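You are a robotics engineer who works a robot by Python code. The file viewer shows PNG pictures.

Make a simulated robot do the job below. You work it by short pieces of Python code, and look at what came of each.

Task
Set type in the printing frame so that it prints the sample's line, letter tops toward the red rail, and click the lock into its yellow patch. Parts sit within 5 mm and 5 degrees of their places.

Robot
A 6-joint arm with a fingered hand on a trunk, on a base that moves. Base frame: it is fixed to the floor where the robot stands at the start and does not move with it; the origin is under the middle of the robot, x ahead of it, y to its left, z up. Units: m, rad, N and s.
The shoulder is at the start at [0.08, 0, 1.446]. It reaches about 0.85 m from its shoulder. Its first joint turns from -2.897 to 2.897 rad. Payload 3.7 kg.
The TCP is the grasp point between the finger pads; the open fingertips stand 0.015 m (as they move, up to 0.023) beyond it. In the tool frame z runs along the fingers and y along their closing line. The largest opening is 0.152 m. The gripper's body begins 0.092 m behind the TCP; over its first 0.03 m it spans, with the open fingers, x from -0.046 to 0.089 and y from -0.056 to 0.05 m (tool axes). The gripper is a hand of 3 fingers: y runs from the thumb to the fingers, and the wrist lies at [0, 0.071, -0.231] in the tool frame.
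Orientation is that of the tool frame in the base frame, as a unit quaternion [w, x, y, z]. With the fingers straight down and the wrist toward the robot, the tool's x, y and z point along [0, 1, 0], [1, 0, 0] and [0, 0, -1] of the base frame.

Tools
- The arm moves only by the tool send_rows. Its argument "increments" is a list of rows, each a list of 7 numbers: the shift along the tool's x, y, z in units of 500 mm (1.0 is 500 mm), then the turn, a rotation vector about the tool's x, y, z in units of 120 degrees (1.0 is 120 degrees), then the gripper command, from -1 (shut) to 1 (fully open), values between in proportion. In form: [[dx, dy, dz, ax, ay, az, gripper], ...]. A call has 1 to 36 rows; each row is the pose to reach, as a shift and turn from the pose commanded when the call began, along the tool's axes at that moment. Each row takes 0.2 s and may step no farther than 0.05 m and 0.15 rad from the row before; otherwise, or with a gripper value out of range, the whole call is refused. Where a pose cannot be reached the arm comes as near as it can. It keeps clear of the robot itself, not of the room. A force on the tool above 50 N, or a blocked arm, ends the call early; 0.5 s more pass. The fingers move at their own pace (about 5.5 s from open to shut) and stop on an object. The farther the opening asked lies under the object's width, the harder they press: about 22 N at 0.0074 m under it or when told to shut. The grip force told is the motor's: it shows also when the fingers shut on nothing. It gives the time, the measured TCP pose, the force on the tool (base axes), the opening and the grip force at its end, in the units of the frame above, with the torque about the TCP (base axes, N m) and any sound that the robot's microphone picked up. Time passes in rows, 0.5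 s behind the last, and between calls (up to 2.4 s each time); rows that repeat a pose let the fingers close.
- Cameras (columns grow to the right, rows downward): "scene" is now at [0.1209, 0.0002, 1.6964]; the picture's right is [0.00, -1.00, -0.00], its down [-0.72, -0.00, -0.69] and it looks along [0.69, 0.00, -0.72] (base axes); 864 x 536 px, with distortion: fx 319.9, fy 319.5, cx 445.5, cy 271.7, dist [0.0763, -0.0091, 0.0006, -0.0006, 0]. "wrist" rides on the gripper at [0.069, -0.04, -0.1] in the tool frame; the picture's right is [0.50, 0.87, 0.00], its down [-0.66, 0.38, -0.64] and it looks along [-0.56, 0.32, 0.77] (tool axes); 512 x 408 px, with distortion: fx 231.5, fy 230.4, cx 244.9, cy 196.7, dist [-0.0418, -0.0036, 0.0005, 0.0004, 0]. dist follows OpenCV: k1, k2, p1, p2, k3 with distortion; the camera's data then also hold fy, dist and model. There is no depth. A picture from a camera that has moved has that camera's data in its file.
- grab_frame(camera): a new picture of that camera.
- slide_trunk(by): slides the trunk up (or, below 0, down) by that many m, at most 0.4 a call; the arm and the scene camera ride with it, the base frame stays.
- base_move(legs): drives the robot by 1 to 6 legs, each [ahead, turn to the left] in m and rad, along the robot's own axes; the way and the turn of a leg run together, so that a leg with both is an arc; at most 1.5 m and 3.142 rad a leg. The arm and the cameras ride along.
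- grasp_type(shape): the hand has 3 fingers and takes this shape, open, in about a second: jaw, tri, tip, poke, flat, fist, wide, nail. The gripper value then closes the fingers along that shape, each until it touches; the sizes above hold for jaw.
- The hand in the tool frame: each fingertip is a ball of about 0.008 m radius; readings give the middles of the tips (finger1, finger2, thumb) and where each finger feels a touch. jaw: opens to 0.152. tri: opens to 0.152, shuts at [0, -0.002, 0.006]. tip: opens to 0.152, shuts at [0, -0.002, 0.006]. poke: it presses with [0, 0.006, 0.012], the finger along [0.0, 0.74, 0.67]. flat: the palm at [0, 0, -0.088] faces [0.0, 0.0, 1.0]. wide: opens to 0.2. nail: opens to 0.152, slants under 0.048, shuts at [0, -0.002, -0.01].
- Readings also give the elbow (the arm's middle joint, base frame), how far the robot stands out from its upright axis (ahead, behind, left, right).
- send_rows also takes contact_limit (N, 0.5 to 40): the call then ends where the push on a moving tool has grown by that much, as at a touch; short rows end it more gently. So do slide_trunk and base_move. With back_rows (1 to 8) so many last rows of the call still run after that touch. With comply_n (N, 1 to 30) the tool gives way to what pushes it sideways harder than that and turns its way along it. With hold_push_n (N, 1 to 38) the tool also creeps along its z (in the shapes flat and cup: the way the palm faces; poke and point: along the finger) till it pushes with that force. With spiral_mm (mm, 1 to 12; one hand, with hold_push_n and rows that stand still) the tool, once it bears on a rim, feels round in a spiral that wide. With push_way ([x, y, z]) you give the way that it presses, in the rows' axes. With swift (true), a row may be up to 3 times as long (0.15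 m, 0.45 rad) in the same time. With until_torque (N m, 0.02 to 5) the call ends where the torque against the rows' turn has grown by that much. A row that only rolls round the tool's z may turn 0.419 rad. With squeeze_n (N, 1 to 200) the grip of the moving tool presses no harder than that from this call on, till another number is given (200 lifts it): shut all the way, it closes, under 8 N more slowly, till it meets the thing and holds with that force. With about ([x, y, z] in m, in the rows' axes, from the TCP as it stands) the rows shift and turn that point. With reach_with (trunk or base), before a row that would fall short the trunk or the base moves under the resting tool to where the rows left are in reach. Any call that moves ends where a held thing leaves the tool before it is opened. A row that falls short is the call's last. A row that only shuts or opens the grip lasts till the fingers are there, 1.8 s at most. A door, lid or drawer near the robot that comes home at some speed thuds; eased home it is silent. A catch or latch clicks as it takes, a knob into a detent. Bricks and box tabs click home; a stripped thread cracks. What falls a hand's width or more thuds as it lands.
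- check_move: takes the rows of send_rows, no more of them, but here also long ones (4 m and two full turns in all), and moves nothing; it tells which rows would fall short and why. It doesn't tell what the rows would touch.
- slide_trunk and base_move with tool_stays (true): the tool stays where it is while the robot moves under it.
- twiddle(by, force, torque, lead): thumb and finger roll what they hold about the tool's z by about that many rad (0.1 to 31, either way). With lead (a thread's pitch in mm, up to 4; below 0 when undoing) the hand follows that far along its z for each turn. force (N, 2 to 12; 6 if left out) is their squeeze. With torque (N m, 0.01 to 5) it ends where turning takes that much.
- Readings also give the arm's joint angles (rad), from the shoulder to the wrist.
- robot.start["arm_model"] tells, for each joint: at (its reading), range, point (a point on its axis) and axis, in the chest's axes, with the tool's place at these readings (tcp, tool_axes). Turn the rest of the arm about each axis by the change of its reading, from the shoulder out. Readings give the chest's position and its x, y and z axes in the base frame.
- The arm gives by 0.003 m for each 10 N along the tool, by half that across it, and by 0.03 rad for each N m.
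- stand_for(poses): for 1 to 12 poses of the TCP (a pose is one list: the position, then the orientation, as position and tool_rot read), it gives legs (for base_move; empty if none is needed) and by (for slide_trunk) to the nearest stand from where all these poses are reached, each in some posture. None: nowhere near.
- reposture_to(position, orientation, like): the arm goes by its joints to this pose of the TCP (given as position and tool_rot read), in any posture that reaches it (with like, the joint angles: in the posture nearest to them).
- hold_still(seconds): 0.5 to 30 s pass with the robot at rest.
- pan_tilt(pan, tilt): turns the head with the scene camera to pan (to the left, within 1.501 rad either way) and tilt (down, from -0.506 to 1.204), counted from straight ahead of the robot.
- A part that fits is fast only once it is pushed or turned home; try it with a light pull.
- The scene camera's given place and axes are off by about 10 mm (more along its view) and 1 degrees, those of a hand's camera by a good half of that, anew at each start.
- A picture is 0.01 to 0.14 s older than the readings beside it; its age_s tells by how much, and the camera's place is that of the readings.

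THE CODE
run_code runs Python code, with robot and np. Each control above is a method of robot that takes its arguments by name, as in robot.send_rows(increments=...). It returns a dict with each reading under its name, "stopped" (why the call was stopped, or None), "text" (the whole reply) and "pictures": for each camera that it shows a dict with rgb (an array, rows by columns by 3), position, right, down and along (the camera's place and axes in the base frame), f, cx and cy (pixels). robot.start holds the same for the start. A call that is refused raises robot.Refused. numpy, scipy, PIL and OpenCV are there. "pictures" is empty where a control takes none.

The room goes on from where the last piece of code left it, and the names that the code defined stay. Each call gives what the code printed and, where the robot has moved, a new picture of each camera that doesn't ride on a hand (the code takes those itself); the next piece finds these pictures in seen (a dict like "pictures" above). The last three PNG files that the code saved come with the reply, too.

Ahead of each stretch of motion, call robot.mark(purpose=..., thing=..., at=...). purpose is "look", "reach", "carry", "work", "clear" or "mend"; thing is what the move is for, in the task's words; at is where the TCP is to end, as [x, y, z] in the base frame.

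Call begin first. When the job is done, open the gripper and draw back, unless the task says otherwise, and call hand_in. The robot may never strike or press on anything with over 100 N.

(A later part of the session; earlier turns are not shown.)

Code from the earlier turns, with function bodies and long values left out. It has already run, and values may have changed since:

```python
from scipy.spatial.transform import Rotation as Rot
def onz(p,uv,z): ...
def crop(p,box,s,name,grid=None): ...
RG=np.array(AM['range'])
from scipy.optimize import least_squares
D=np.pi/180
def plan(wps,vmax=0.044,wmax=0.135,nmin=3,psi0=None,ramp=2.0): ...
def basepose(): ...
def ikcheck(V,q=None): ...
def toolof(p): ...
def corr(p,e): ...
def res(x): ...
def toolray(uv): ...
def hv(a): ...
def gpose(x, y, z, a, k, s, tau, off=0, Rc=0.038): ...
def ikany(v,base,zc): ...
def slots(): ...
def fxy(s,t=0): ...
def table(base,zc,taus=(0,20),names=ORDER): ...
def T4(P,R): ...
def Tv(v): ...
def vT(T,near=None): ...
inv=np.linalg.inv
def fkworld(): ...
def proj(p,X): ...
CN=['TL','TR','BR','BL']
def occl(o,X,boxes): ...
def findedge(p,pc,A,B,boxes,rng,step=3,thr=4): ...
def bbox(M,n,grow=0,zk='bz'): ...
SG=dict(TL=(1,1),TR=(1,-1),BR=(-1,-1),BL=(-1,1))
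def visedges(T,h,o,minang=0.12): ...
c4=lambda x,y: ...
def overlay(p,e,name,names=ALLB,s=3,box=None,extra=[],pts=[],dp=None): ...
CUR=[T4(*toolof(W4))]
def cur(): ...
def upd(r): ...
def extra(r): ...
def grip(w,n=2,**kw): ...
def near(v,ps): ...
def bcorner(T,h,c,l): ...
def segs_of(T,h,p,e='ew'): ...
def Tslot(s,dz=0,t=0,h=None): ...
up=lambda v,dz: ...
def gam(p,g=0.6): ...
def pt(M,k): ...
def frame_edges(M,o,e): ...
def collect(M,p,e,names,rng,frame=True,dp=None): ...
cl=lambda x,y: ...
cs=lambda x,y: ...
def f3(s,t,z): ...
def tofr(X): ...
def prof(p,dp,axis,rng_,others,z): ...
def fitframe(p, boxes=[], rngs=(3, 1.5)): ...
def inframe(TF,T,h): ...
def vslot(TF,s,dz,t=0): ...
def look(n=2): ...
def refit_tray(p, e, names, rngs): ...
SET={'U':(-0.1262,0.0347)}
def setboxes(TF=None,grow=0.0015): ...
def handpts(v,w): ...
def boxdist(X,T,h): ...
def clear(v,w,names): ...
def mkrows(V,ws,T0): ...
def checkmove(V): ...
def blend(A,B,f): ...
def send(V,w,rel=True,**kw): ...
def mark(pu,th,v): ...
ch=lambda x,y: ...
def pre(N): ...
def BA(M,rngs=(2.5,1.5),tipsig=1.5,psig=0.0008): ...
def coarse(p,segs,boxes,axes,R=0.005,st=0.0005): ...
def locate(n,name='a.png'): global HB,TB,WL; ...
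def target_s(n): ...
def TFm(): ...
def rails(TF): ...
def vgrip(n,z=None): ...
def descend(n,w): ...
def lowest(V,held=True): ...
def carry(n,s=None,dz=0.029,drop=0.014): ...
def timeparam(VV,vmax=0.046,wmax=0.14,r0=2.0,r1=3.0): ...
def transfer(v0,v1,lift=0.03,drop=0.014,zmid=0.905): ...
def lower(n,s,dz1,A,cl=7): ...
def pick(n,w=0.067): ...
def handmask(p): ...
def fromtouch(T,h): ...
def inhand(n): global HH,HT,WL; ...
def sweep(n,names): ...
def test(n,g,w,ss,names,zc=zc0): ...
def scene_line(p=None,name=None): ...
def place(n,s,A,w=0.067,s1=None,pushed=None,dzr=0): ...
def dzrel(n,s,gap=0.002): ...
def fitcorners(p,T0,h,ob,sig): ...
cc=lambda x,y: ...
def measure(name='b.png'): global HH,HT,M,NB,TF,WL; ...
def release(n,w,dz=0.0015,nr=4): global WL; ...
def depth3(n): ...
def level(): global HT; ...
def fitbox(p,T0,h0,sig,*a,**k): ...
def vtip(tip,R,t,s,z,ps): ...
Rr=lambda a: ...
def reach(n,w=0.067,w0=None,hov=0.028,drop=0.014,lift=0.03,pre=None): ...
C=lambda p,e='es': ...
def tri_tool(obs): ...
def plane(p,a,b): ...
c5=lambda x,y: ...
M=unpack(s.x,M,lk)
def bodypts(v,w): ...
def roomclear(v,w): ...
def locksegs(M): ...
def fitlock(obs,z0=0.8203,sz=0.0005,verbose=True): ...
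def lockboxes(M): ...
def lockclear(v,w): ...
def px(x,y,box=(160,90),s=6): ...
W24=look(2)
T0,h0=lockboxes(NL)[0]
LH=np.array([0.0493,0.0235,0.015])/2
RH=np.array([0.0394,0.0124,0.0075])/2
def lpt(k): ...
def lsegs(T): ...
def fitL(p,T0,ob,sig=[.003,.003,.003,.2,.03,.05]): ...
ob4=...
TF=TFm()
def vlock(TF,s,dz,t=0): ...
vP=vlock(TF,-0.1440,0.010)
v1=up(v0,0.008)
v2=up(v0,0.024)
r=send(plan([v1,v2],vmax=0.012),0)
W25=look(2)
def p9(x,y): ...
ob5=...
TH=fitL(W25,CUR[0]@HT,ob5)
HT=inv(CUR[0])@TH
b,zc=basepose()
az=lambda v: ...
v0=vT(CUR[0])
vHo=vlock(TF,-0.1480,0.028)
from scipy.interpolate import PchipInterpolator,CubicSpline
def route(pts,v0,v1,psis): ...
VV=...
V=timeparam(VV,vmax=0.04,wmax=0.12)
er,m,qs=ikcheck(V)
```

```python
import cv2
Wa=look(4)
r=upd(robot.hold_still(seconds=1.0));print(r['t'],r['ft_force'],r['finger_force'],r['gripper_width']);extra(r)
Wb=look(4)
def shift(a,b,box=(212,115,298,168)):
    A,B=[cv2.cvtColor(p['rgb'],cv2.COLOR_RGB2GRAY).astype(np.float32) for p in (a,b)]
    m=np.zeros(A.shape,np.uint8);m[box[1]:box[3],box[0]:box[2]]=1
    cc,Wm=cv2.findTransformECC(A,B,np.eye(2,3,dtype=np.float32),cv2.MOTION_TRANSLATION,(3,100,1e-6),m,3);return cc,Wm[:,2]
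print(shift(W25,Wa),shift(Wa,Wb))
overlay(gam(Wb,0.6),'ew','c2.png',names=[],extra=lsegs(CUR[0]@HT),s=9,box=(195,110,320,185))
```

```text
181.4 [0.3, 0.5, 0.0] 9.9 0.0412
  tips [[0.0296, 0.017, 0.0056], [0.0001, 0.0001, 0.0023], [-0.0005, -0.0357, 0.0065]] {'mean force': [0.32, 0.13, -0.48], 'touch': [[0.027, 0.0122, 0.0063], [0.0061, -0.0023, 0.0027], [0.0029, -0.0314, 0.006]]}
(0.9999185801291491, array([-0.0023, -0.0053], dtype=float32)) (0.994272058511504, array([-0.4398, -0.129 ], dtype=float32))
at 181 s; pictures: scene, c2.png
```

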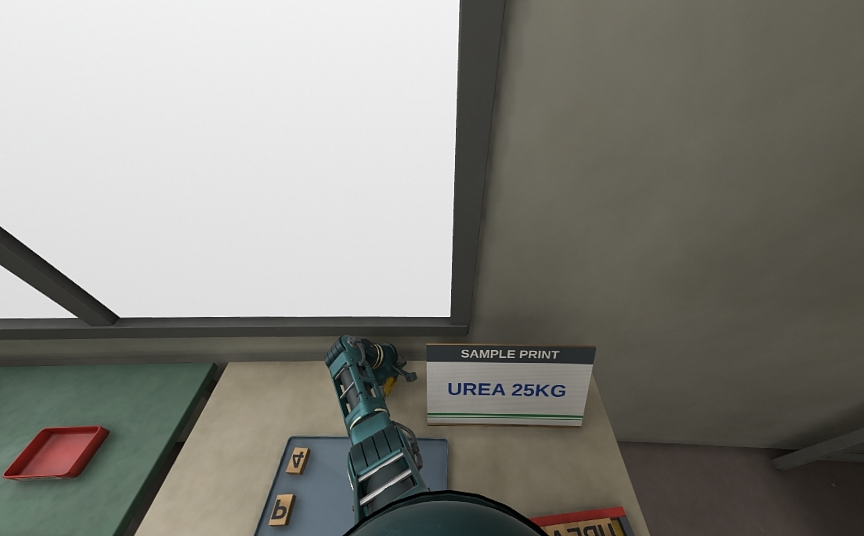

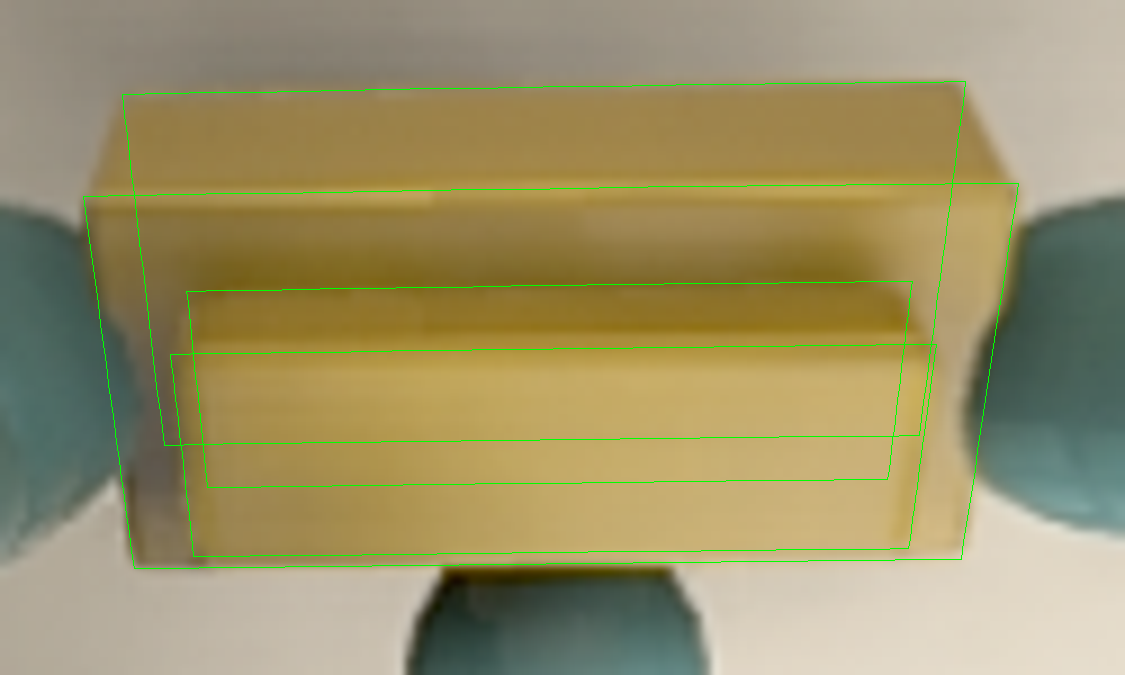

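```python
def edges(p):
    a=p['rgb'].astype(float);b=a[...,2]/a.sum(2)
    def ctr(pr,o):
        g=np.abs(np.diff(pr))**2;return round(o+0.5+(g*np.arange(len(g))).sum()/g.sum(),2)
    return dict(botL=ctr(b[114:126,214:240].mean(1),114),botR=ctr(b[113:125,270:296].mean(1),113),farL=ctr(b[167:179,218:236].mean(1),167),farR=ctr(b[166:178,276:292].mean(1),166),left=ctr(b[122:128,200:212].mean(0),200),right=ctr(b[121:127,298:310].mean(0),298))
for p in (W24,W25,Wa,Wb): print(edges(p))
```

```text
code93:2: RuntimeWarning: invalid value encountered in divide
  a=p['rgb'].astype(float);b=a[...,2]/a.sum(2)
{'botL': np.float64(120.29), 'botR': np.float64(119.5), 'farL': np.float64(172.72), 'farR': np.float64(172.76), 'left': np.float64(204.96), 'right': np.float64(303.69)}
{'botL': np.float64(119.71), 'botR': np.float64(118.9), 'farL': np.float64(172.39), 'farR': np.float64(171.89), 'left': np.float64(206.69), 'right': np.float64(303.65)}
{'botL': np.float64(119.7), 'botR': np.float64(118.89), 'farL': np.float64(172.39), 'farR': np.float64(171.89), 'left': np.float64(206.66), 'right': np.float64(303.62)}
{'botL': np.float64(119.83), 'botR': np.float64(118.93), 'farL': np.float64(172.34), 'farR': np.float64(171.62), 'left': np.float64(206.71), 'right': np.float64(303.6)}
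at 181 s; pictures: none, as the robot has not moved
```

```python
v0=vT(CUR[0]);vHo=vlock(TF,-0.1475,0.028);vHo[4:]=[1.5,0.6]
VV=route([[0.93,0.425,0.882],[0.85,0.39,0.89],[0.80,0.29,0.89],[0.80,0.12,0.89],[0.79,-0.05,0.89],[0.757,-0.146,0.886]],v0,vHo,[128,112,88,48,8,-13])
V=timeparam(VV,vmax=0.04,wmax=0.125)
er,m,qs=ikcheck(V);print(len(V),er,m.round(2),lowest(V).round(3));assert er<1e-3
print({n:M[n][:2].round(3) for n in ('4','P','F') if n in M})
mark('carry','lock',vP)
r=send(V,0,rel=False);extra(r)
W26=look(3)
overlay(gam(W26,0.7),'ew','c2.png',names=[],extra=lsegs(CUR[0]@HT),s=3,box=(60,0,480,340))
```

```text
[0, 0, 0, 0, 0, 0, 0, 0, 0, 0, 0, 0, 0, 0, 0, 0, 0, 2, 4, 6, 6, 6, 6, 8, 8, 8, 8, 8, 8, 8, 8, 8, 8, 8, 8, 8, 8, 10, 10, 10, 10, 10, 12, 12, 12, 12, 12, 14, 14, 14, 14, 14, 14, 14, 14, 12, 12, 10, 10, 0, 0]
26 1.1725029184998286e-07 [1.75 0.94 0.61 2.2  0.04 1.48] [0.846 0.857 0.864 0.867 0.869 0.869 0.869 0.869 0.869 0.869 0.87  0.87  0.87  0.87  0.871 0.871 0.871 0.871 0.871 0.871 0.87  0.869 0.867 0.864 0.86  0.859]
{'P': array([0.688, 0.572]), 'F': array([0.795, 0.396])}
t 187.1 pos [0.7435, -0.159, 0.8807] err mm/deg [ 2.  -0.3  0.6  0.1 -0.4 -0.2] F [0.4, 0.5, 0.1] w 0.0417 ff 10.0 stop None {'touch': [[0.0269, 0.0128, 0.0058], [0.0049, -0.0031, 0.003], [0.0026, -0.0317, 0.0057]]}
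  tips [[0.0296, 0.017, 0.0056], [0.0001, 0.0001, 0.0023], [-0.0005, -0.0357, 0.0065]] {'touch': [[0.0269, 0.0128, 0.0058], [0.0049, -0.0031, 0.003], [0.0026, -0.0317, 0.0057]]}
at 187 s; pictures: scene, c2.png
```

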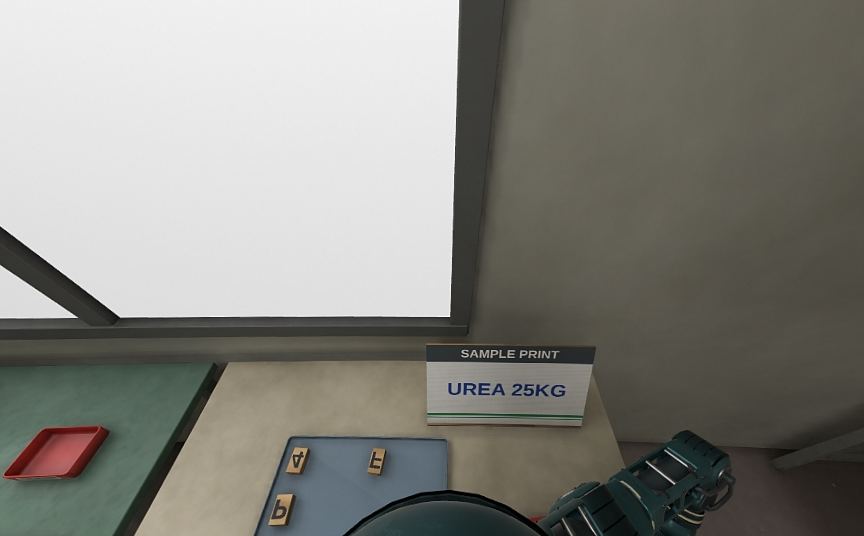

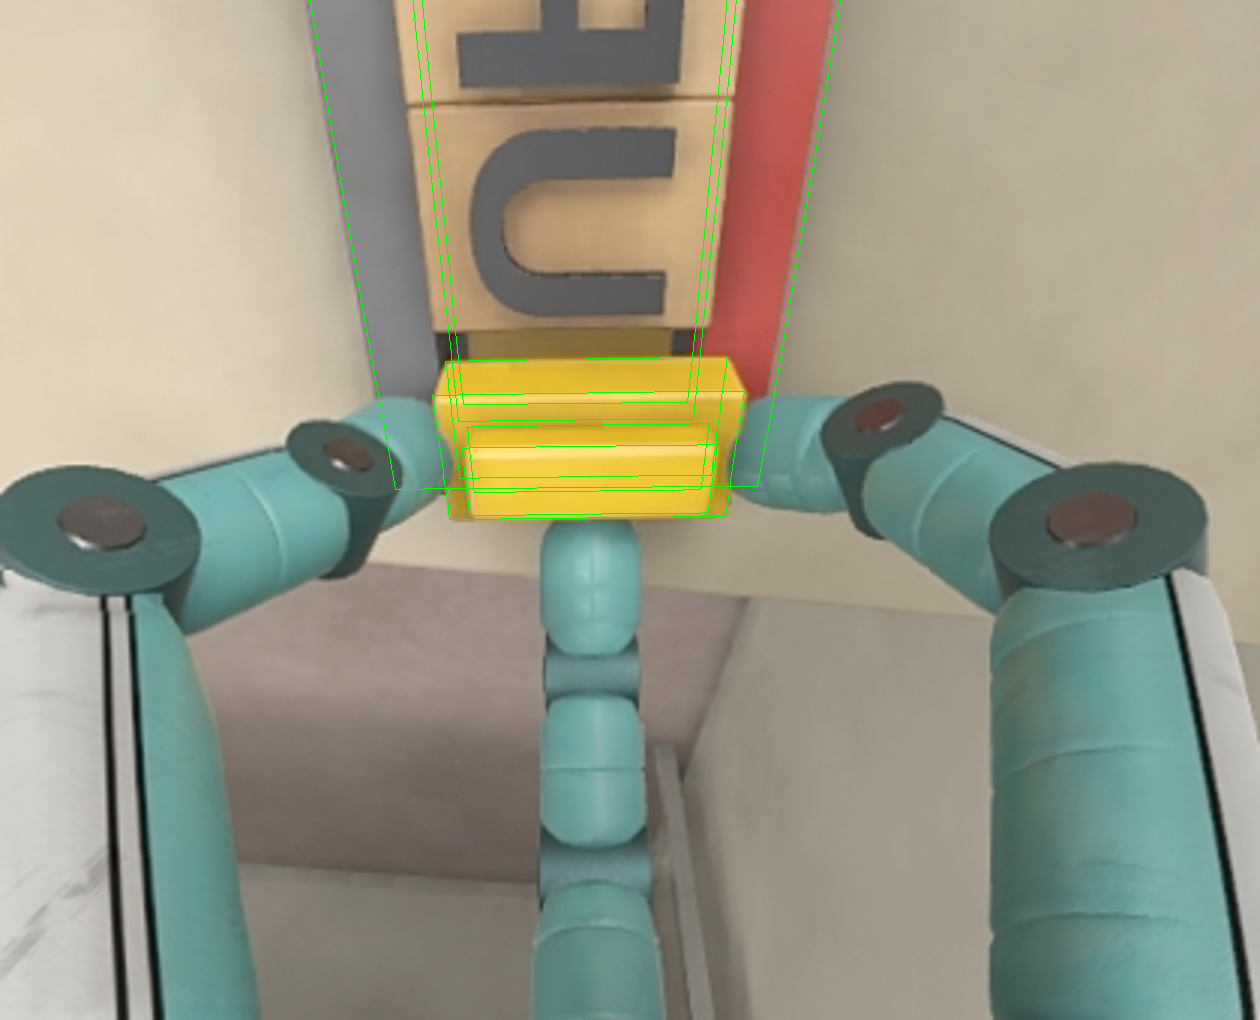

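```python
print(edges(W26));print(SET)
TH=CUR[0]@HT;bx=[(TH@T4([0,0,0.004],np.eye(3)),LH+[0.002,0.002,0.006])]
TF,UV2=fitframe(W26,bx+setboxes(),rngs=(3,2.5,1.5))
A=inframe(TF,TH,LH)
sb=setboxes(TF);Tn,hn=setboxes(TF,0)[0];ob=bx+sb[1:]+rails(TF)
Tn[:3,3]+=coarse(W26,segs_of(Tn,hn,W26),ob,Tn[:3,:2]*[0,1],R=0.003)
Tn,hn,UV3=fitbox(W26,Tn,hn,[.001,.002,.0002,.001,.001,.01],rngs=(2.5,1.5),boxes=ob,sh=(1e-6,1e-5,1e-6));NB=inframe(TF,Tn,hn)
overlay(gam(W26,0.8),'ew','c2.png',names=[],extra=lsegs(TH)+segs_of(Tn,hn,W26),pts=np.r_[UV2,UV3],s=6,box=(160,20,350,190))
crop(W26,(180,90,330,185),8,'c1.png',grid=10)
```

```text
{'botL': np.float64(119.15), 'botR': np.float64(117.84), 'farL': np.float64(172.9), 'farR': np.float64(172.51), 'left': np.float64(206.12), 'right': np.float64(305.51)}
{'U': (-0.11315, 0.0347), 'R': (-0.07880000000000001, 0.0337), 'E': (-0.046550000000000015, 0.0305), 'A': (-0.011800000000000015, 0.0387), 'sp': (0.016449999999999982, 0.0175), 'two': (np.float64(0.03949999999999998), np.float64(0.0283)), 'five': (np.float64(0.06799999999999999), 0.0284), 'K': (np.float64(0.10005), 0.0354), 'G': (np.float64(0.13665), np.float64(0.0375))}
  frame n 71 med 0.09 [-0.98 -0.18 -0.06 -0.63]
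  in frame: t 2.9 s -148.3 bottom 29.2 ypr [-179.8   -0.3   -0.2] faces -160.1 -136.6
  fit n 68 med px 0.17 d mm [ 0.3 -0.6 -1. ] deg [-0.   0.   0.1] size [49.7 34.7 23.6]
  in frame: t 0.3 s -115.8 bottom -1.0 ypr [ 0.1  0.  -0. ] faces -133.1 -98.4
at 187 s; pictures: c2.png, c1.png
```

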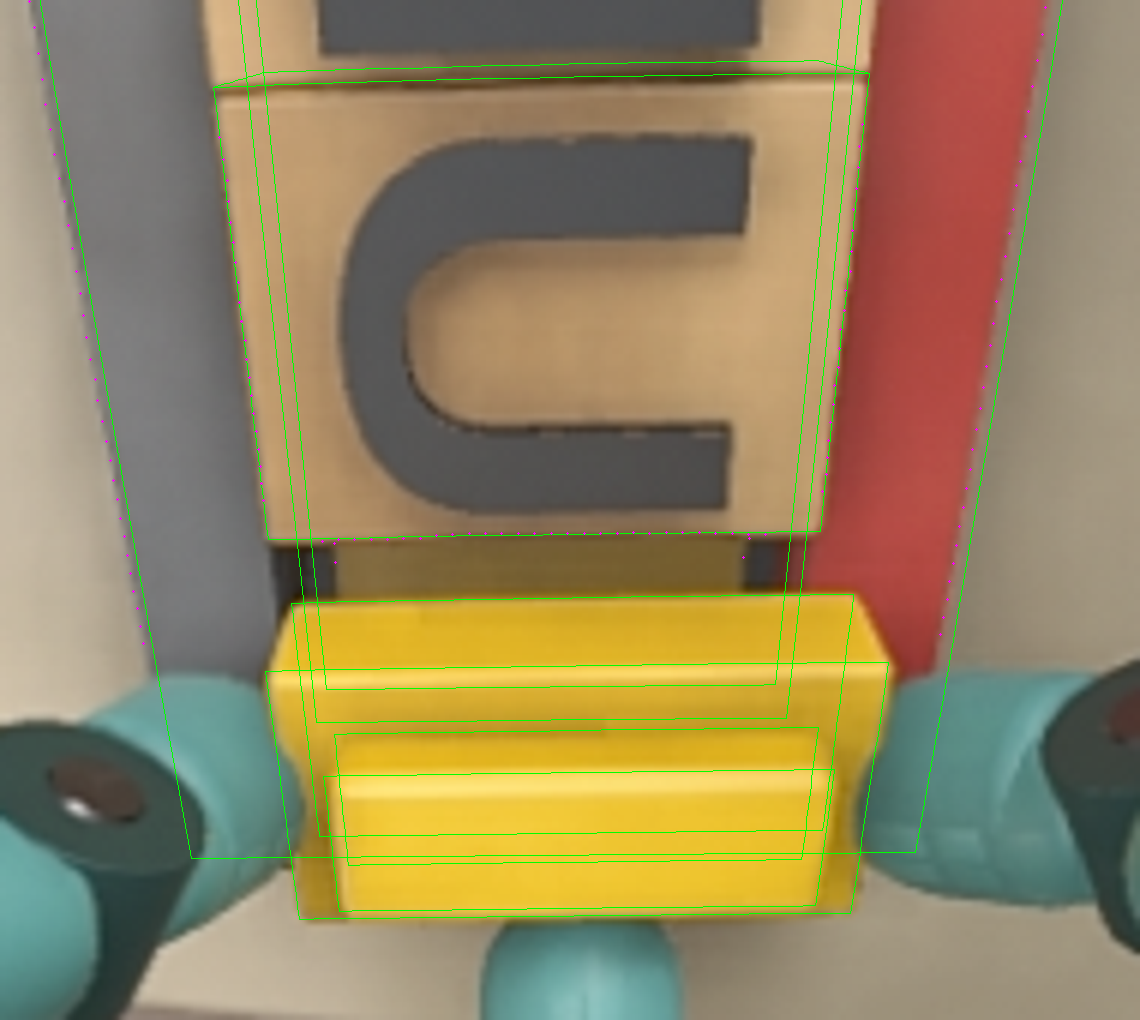

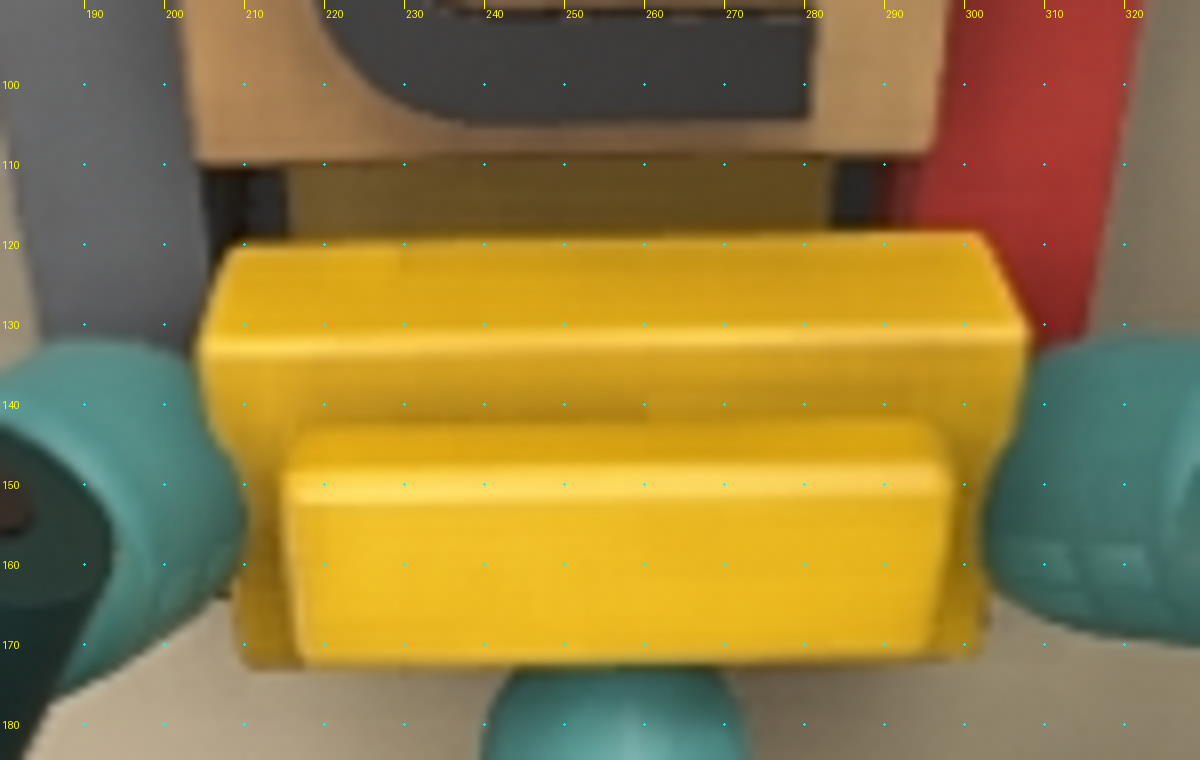

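```python
print(inv(TF)@np.r_[onz(corr(W26,M['ew']),(207.3,166.2),TF[2,3]+0.0101),1])
TF=TF@T4([0.0001,-0.0027,-0.0005],np.eye(3))
A=inframe(TF,TH,LH)
v=vlock(TF,-0.1442,0.0135)
print(vT(CUR[0]),v)
r=send(plan([v],vmax=0.005),0,contact_limit=2.5)
W27=look(3)
def meas2(p,name='c2.png',held=True):
    global TF,NB,Tn,hn
    TH=CUR[0]@HT;bx=[(TH@T4([0,0,0.004],np.eye(3)),LH+[0.002,0.002,0.006])]
    TF,UV2=fitframe(p,bx+setboxes(),rngs=(3,2.5,1.5))
    TF=TF@T4([0,-0.0027,0],np.eye(3))
    sb=setboxes(TF);Tn,hn=setboxes(TF,0)[0];ob=bx+sb[1:]+rails(TF)
    Tn[:3,3]+=coarse(p,segs_of(Tn,hn,p),ob,Tn[:3,:2]*[0,1],R=0.002)
    Tn,hn,UV3=fitbox(p,Tn,hn,[.001,.002,.0002,.001,.001,.01],rngs=(2.5,1.5),boxes=ob,sh=(1e-6,1e-5,1e-6));print(' U');NB=inframe(TF,Tn,hn)
    print(' lock');A=inframe(TF,TH,LH)
    overlay(p,'ew',name,names=[],extra=lsegs(TH)+segs_of(Tn,hn,p),pts=np.r_[UV2,UV3],s=6,box=(160,20,350,190))
meas2(W27)
crop(W27,(180,90,330,185),8,'c1.png',grid=10)
```

```text
[-0.0297 -0.1766  0.0101  1.    ]
  in frame: t 2.8 s -145.6 bottom 29.7 ypr [-179.8   -0.3   -0.2] faces -157.4 -133.9
[  0.7449  -0.1586   0.8792 -16.2064   1.1136   0.4042] [  0.7418  -0.1578   0.863  -16.3768   0.9814   0.1081]
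t 188.8 pos [0.74, -0.1584, 0.8627] err mm/deg [ 0.3 -0.8  0.1  0.2  0.2  0.2] F [0.8, -0.1, -0.3] w 0.0415 ff 10.1 stop None {'touch': [[0.0272, 0.0127, 0.0061], [0.0049, -0.0032, 0.0039], [0.0026, -0.0311, 0.0056]]}
  frame n 44 med 0.09 [-0.06 -0.25  0.03  3.24]
  fit n 58 med px 0.13 d mm [0.  0.2 0. ] deg [-0. -0.  0.] size [49.7 34.7 23.6]
 U
  in frame: t 0.0 s -111.9 bottom 0.0 ypr [ 0. -0. -0.] faces -129.3 -94.6
 lock
  in frame: t -1.0 s -144.7 bottom 9.3 ypr [-179.9   -0.2   -0.2] faces -156.4 -132.9
at 189 s; pictures: scene, c2.png, c1.png
```

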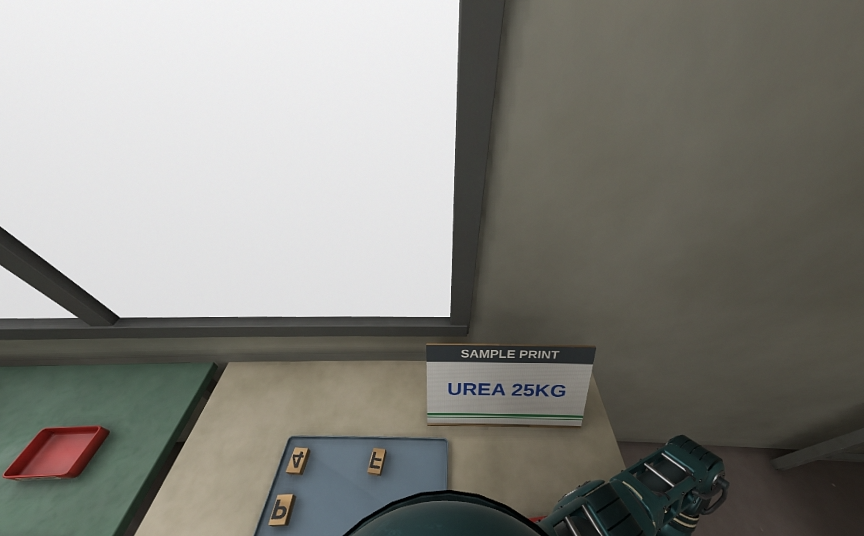

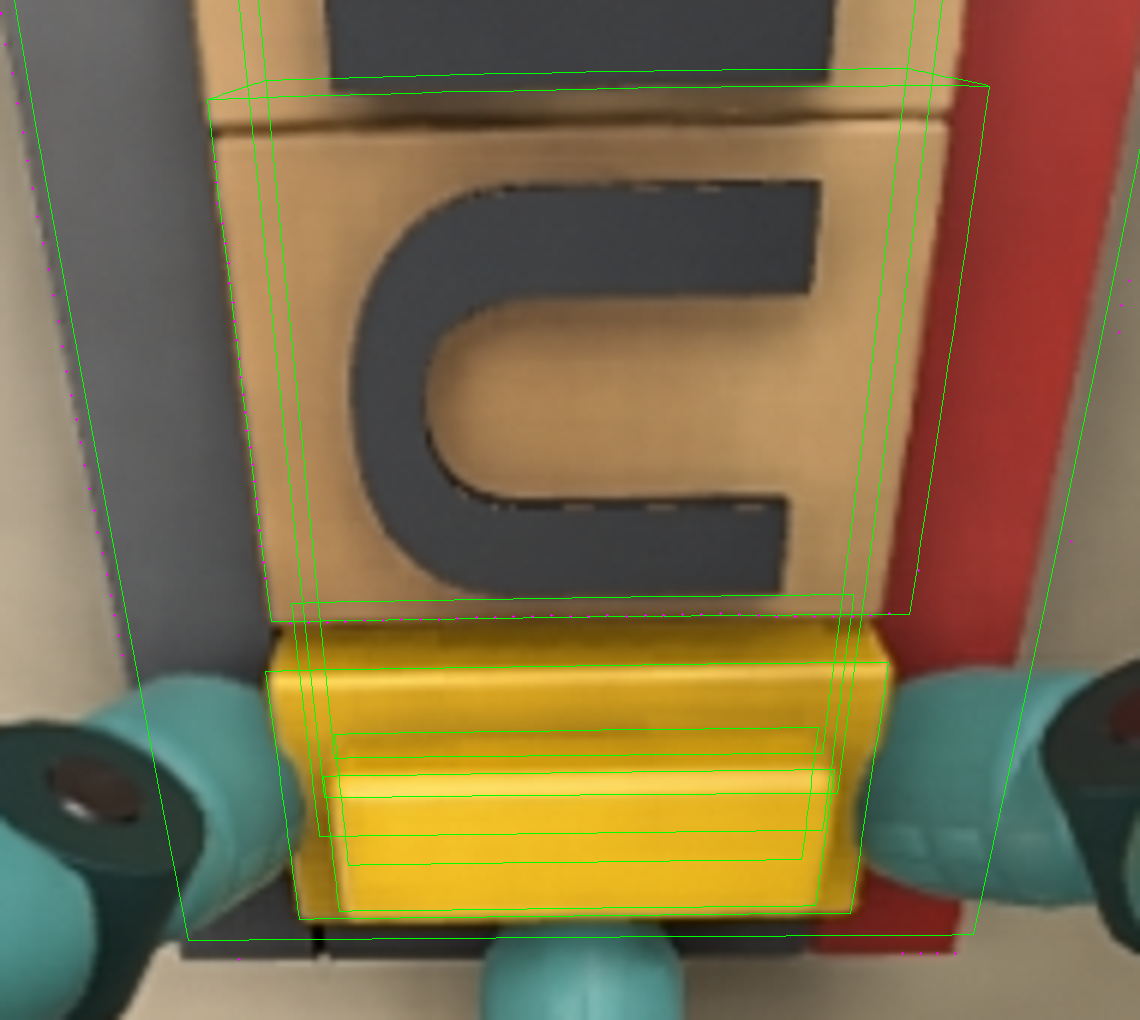

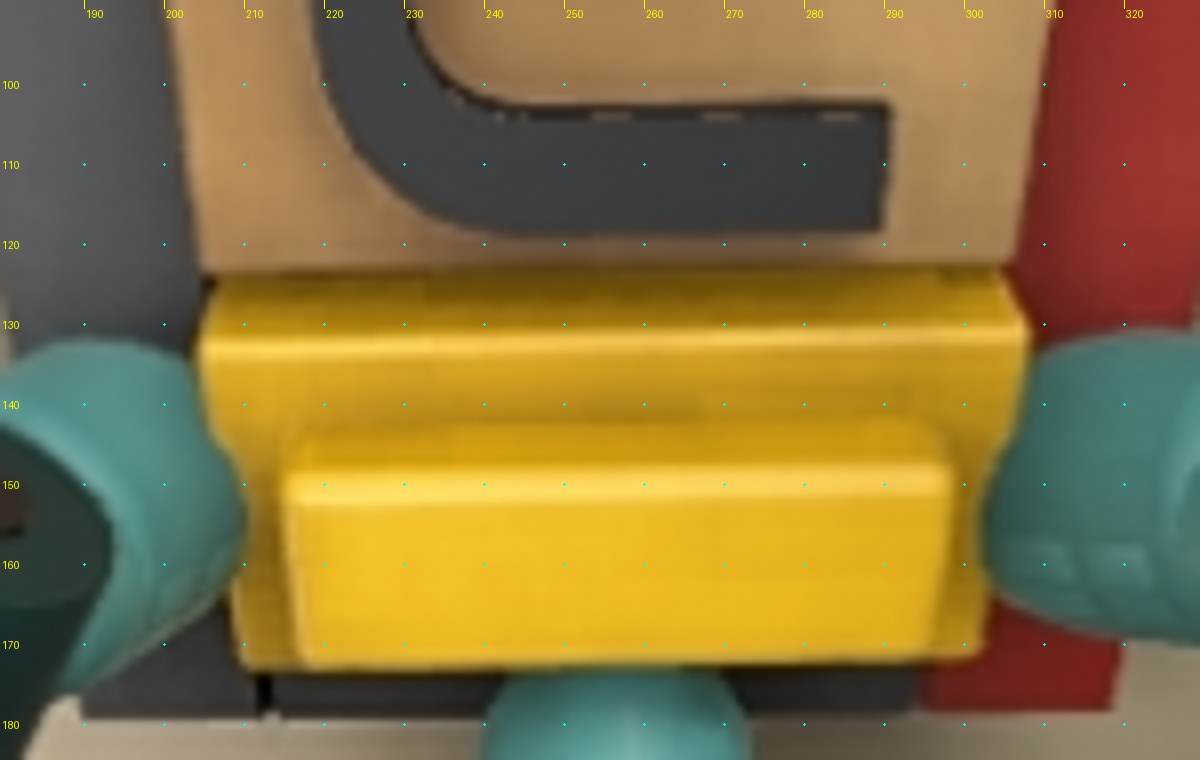

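```python
def fitend(p,fo,uc):
    pc=corr(p,M['ew']);a,bb=M['fd'][:2]/2
    mk=lambda x:TFm()@T4([0,-0.145,0],np.eye(3))@T4(x[:3],Rot.from_euler('z',x[3]).as_matrix())@T4([0,0.145,0],np.eye(3))
    def P(x): return np.array([[-a,-bb,0.0101,1],[a,-bb,0.0101,1],[-0.0247+x[5],x[4],0.0235,1],[0.0247+x[5],x[4],0.0235,1],[-0.0247+x[5],x[4]+0.0347,0.0235,1],[0.0247+x[5],x[4]+0.0347,0.0235,1]])
    x0=np.array([0,-0.003,0,0,-0.1305,0]);sg=np.array([.003,.003,.003,.02,.003,.0004])
    s=least_squares(lambda x:np.r_[(proj(pc,(P(x)@mk(x).T)[:,:3])-np.array(fo+uc)).ravel()/0.4,(x-x0)/sg],x0,x_scale=sg)
    print((s.x*1e3).round(1),(s.fun[:-6]*0.4).round(1));return mk(s.x)
TF=fitend(W27,[(189.5,179.3),(318.8,178.3)],[(204.3,123.3),(306.5,122.2),(195.2,41.2),(317.8,39.2)])
A=inframe(TF,CUR[0]@HT,LH)
def p8(x,y): return px(x,y,(180,90),8)
ob6={('lock','TR',0):p8(231,244),('lock','BR',0):p8(981,231),('lock','TR',1):p8(195,349),('lock','BR',1):p8(1033,332),('lock','BL',1):p8(982,660),('lock','TL',1):p8(242,671),('rid','TR',2):p8(280,481),('rid','BR',2):p8(953,471)}
TH=fitL(W26,T4(*toolof(W26))@HT,ob6);HT2=inv(T4(*toolof(W26)))@TH
A=inframe(TF,CUR[0]@HT2,LH)
for t in r['fingertips']: print(((inv(TF)@CUR[0]@np.r_[t[0],t[1],t[2]+0.0105,1])[:3]*1e3).round(1))
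```

```text
[  -1.2   -2.9   -1.    -1.5 -131.2    0.2] [ 0.5 -0.2 -0.4  0.   0.5  0.3 -0.3  0.4 -0.4 -0.3  0.2 -0.2]
  in frame: t 0.2 s -144.7 bottom 13.5 ypr [-179.8   -0.2   -0.2] faces -156.4 -132.9
  corners [-0.2  0.1  0.3] [-1.2 -0.1  0.2] sd [0.1 0.2 0.3] [0.5 0.4 0.3] [-0.1  0.4  0.3  0.2  0.3 -0.7 -0.3 -0.5 -0.4 -0.1  0.3 -0.1 -0.5  0.5  0.5  0.3]
  in frame: t 0.4 s -144.8 bottom 13.8 ypr [-179.6   -0.3   -1.4] faces -156.5 -133.0
[  30.1 -144.8   17.3]
[   0.6 -161.9   20.3]
[ -30.6 -144.4   16.5]
at 189 s; pictures: none, as the robot has not moved
```

```python
HT=blend(HT,HT2,0.5)
v=vlock(TF,-0.1440,0.0080);v[3:]=vT(CUR[0],-16)[3:]+0.5*(v[3:]-vT(CUR[0],-16)[3:])
r=send(plan([v],vmax=0.0025),0,contact_limit=2.5)
W28=look(3)
A=inframe(TF,CUR[0]@HT,LH)
for t in r['fingertips']: print(((inv(TF)@CUR[0]@np.r_[t[0],t[1],t[2]+0.0105,1])[:3]*1e3).round(1))
crop(W28,(170,30,340,200),6,'c1.png',grid=10)
```

```text
t 190.8 pos [0.7385, -0.1584, 0.8586] err mm/deg [-0.7  0.2  0.7 -0.3  0.2  0. ] F [0.1, -1.2, 0.6] w 0.0414 ff 10.1 stop stopped in row 5: the force on the tool changed by as much as was asked; the commanded pose now lies on the row's line, as far along as the tool got {'touch': [[0.0273, 0.0126, 0.0069], [0.005, -0.0029, 0.0036], [0.003, -0.0309, 0.0063]]}
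  in frame: t -0.6 s -143.5 bottom 8.8 ypr [179.9  -0.1  -0.6] faces -155.3 -131.8
[  29.1 -143.9   12.6]
[  -0.4 -160.8   15.5]
[ -31.6 -143.    11.6]
at 191 s; pictures: scene, c1.png
```

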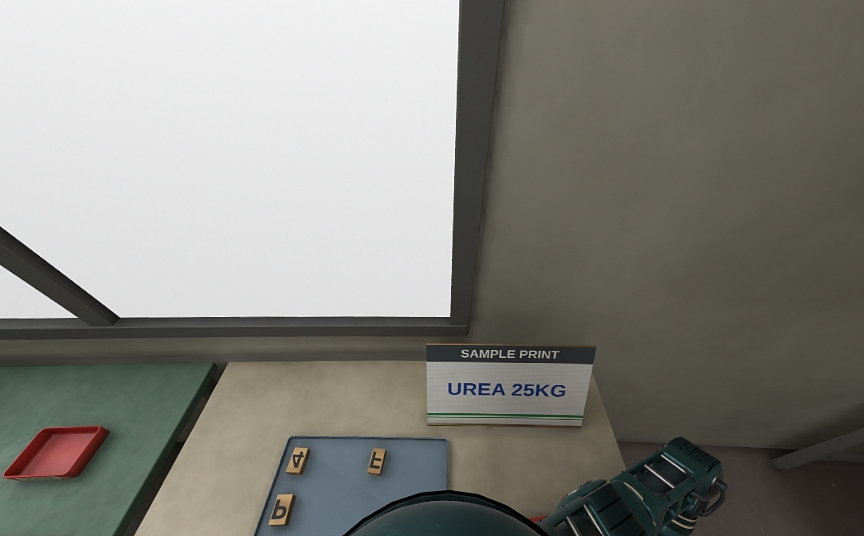

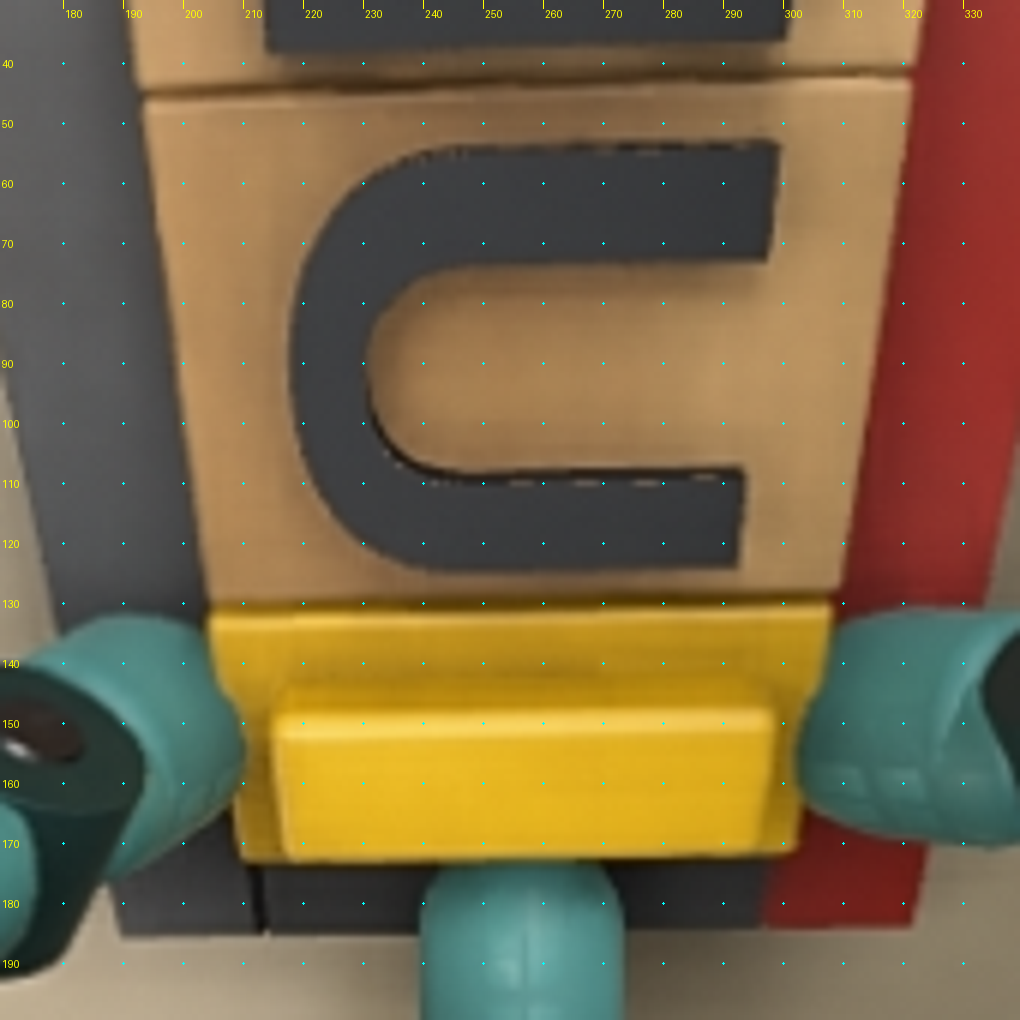

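```python
TF=fitend(W28,[(189.8,185.5),(321.6,184)],[(204.2,129.8),(309.8,128),(193,45.6),(321.3,42.2)])
A=inframe(TF,CUR[0]@HT,LH)
r=grip(0.063,n=1);print(r['text'])
W29=look(3)
crop(W29,(170,30,340,200),6,'c1.png',grid=10)
```

```text
[  -1.6   -2.8   -0.5    0.1 -131.     0.1] [ 0.2  0.2 -0.1 -0.2  0.2  0.3 -0.6  0.1 -0.  -0.2  0.3 -0.1]
  in frame: t -0.3 s -143.7 bottom 8.3 ypr [179.8  -0.1  -0.6] faces -155.4 -131.9
t 192.3 F [1.2, 0.3, 0.1] w 0.0686 ff 1.1 stop None
  tips [[0.0429, 0.0248, 0.0058], [-0.033, 0.0196, 0.0061], [-0.0002, -0.0422, 0.0061]] {'mean force': [-0.09, -0.16, 1.15], 'touch': [[0.0463, 0.0211, 0.0159], None, None]}
t: 192.3
position: [0.7386, -0.1582, 0.8583]
tool_rot: [-0.009, 0.802, 0.597, 0.004]
ft_force: [1.2, 0.3, 0.1]
mean force: [-0.09, -0.16, 1.15]
torque: [0.04, -0.04, -0.02]
gripper_width: 0.0686
finger_force: 1.1
shape: jaw
fingertips: [[0.0429, 0.0248, 0.0058], [-0.033, 0.0196, 0.0061], [-0.0002, -0.0422, 0.0061]]
touch: [[0.0463, 0.0211, 0.0159], -, -]
joint angles: [1.115, 0.579, 0.0, 0.707, -0.454, -1.833, -0.73]
elbow: [0.6811, 0.024, 1.1944]
joints allow a turn about the tool's z of: [3.84, -2.094]
trunk travel left (down, up): [-0.822, 0.018]
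robot x, y, heading: [0.4873, 0.2003, 0.096]
stands out: [0.34, 0.268, 0.304, 0.468]
chest position: [0.4897, 0.1991, 1.4615]
chest axes: [[0.9953, 0.0964, 0.0], [-0.0964, 0.9953, 0.0001], [0.0001, -0.0001, 1.0]]
head pan, tilt: [0.005, 0.806]
at 192 s; pictures: scene, c1.png
```

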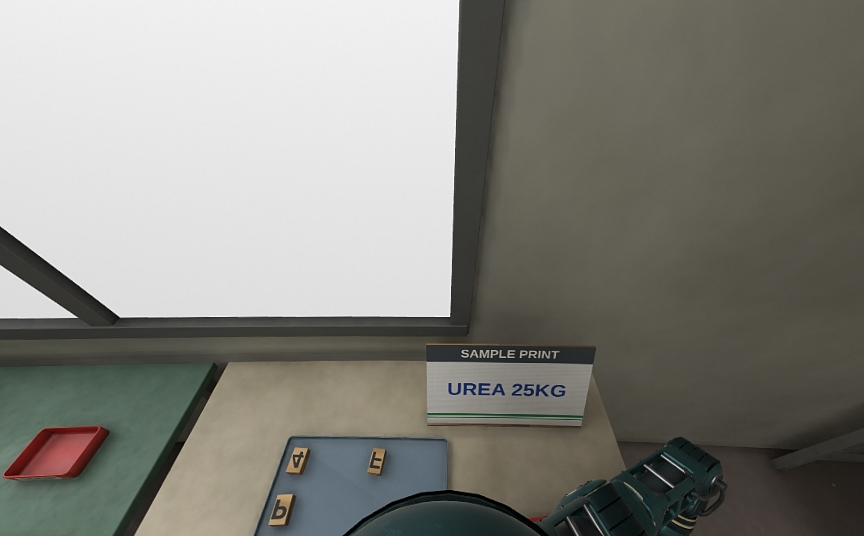

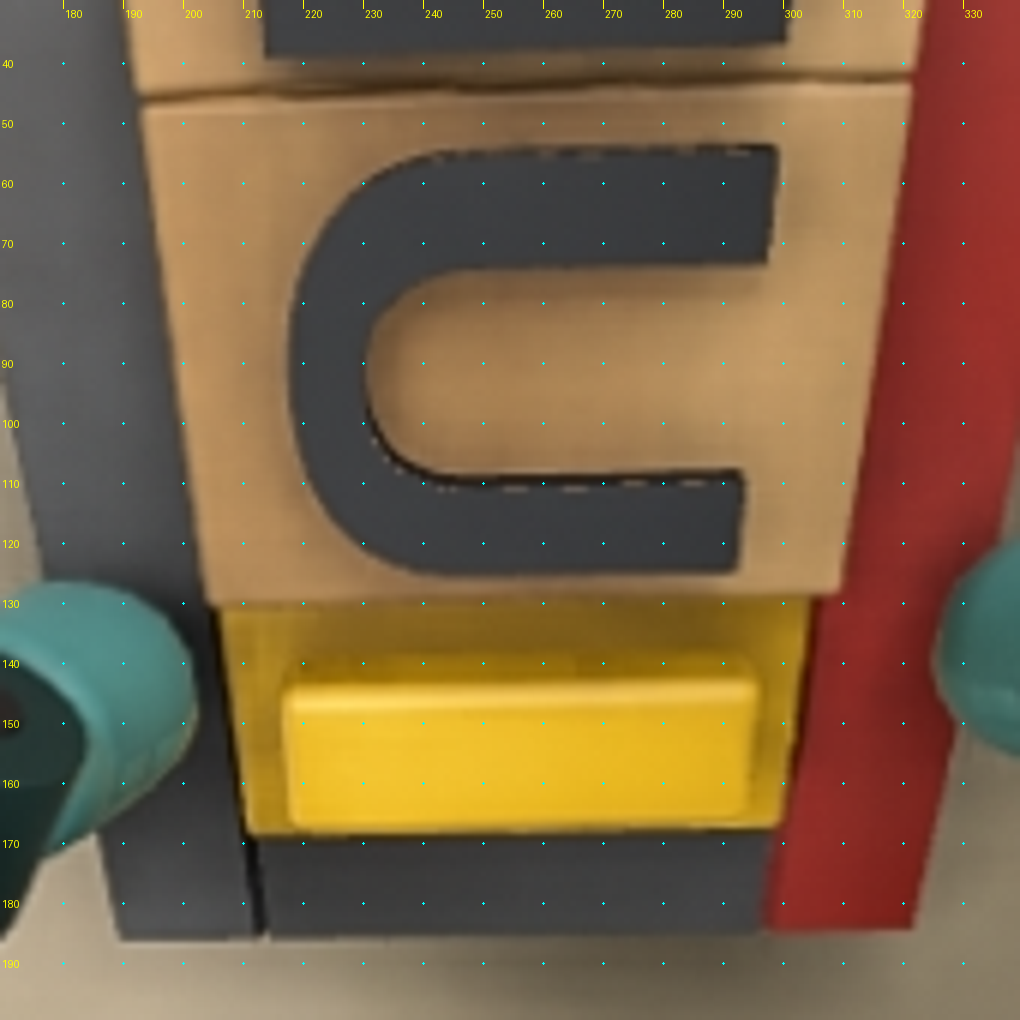

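```python
crop(W29,(195,120,320,190),9,'c1.png',grid=10)
def p6(x,y): return px(x,y,(170,30),6)
TF=fitend(W29,[(189.4,186),(321.8,184.3)],[(203.7,130.4),(309.7,128.2),(192.8,46.2),(321.5,42.8)])
ob7={('lock','BL',1):p6(781,827),('lock','TL',1):p6(247,837),('rid','TR',2):p6(281,695),('rid','BR',2):p6(760,686)}
T0=CUR[0]@HT@T4([0,0,-0.005],np.eye(3))
TLk=fitL(W29,T0,ob7,sig=[.002,.002,.005,.03,.03,.03]);A=inframe(TF,TLk,LH)
overlay(W29,'ew','c2.png',names=[],extra=lsegs(TLk),s=9,box=(195,120,320,190))
```

```text
[  -1.5   -2.5   -0.4    0.3 -131.2    0.2] [ 0.3  0.  -0.2 -0.1  0.5  0.3 -0.5  0.5 -0.2 -0.4  0.1 -0.2]
  corners [ 0.1  1.2 -1.2] [ 1.  -0.9 -0.3] sd [0.1 0.4 0.5] [0.7 0.6 0.4] [-0.4  0.   0.5 -0.  -0.6 -0.   0.5  0. ]
  in frame: t -0.3 s -144.8 bottom 1.7 ypr [179.5  -1.1   0.4] faces -156.6 -133.1
at 192 s; pictures: c1.png, c2.png
```

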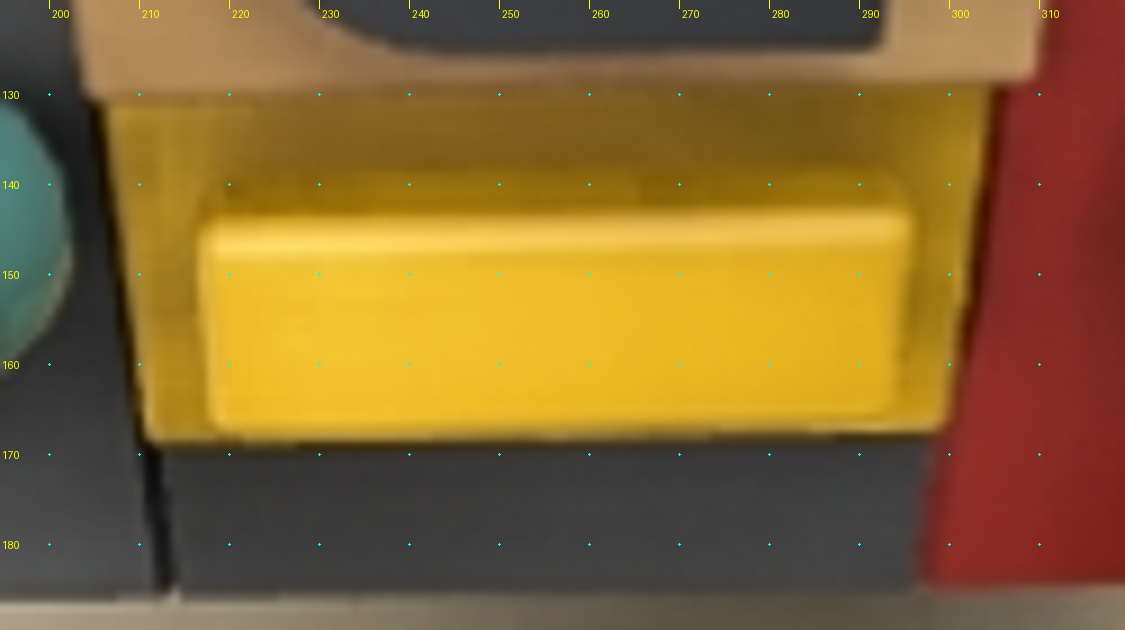

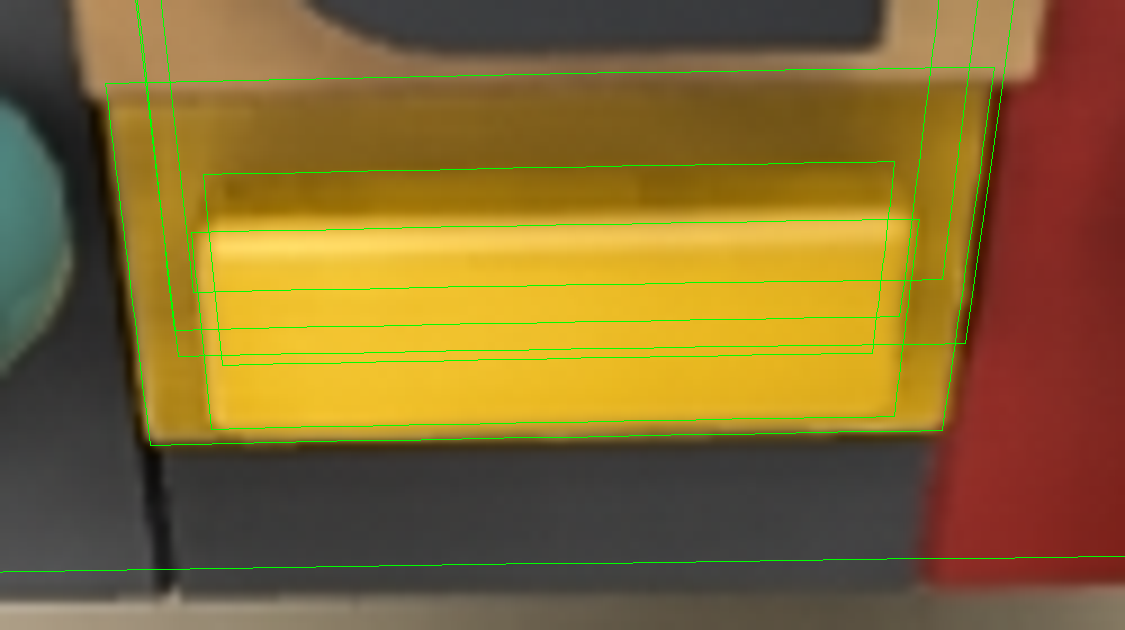

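```python
psi=Rot.from_matrix(TF[:3,:3]).as_euler('ZYX')[0]/D-30
def vfr(t,s,z,lean=(0,0)): return np.r_[(TF@np.r_[t,s,z,1])[:3],psi,lean]
print((inv(TF)@CUR[0])[:3,3],psi)
vPr=vfr(0,-0.1525,0.036)
mark('reach','lock',vPr)
v0=vT(CUR[0],-16);v1=up(v0,0.008);v2=up(v0,0.018);v3=vfr(0,-0.1525,0.0455)
V=np.array([v1,v2]+[v2+(v3-v2)*f for f in (0.15,0.4,0.65,0.85,1,1)]);ws=[0.063,0.063,0.056,0.045,0.034,0.024,0.014,0.014]
print(ikcheck(V)[:2])
r=send(V,ws);extra(r)
W30=look(3)
crop(W30,(170,30,340,200),6,'c1.png',grid=10)
```

```text
[-0.0002 -0.1612  0.0274] -15.972620255531616
(np.float64(2.223356404153762e-08), array([1.7484, 1.6075, 0.7468, 2.3826, 0.0501, 2.2097]))
t 194.4 pos [0.7356, -0.1503, 0.8775] err mm/deg [-1.2 -0.6  1.7 -0.1 -0.   0.1] F [-0.9, -0.2, 0.7] w 0.0163 ff 0.1 stop None {}
  tips [[0.0125, 0.0072, 0.005], [-0.0132, 0.0073, 0.0054], [-0.0004, -0.0151, 0.0046]] {}
at 194 s; pictures: scene, c1.png
```

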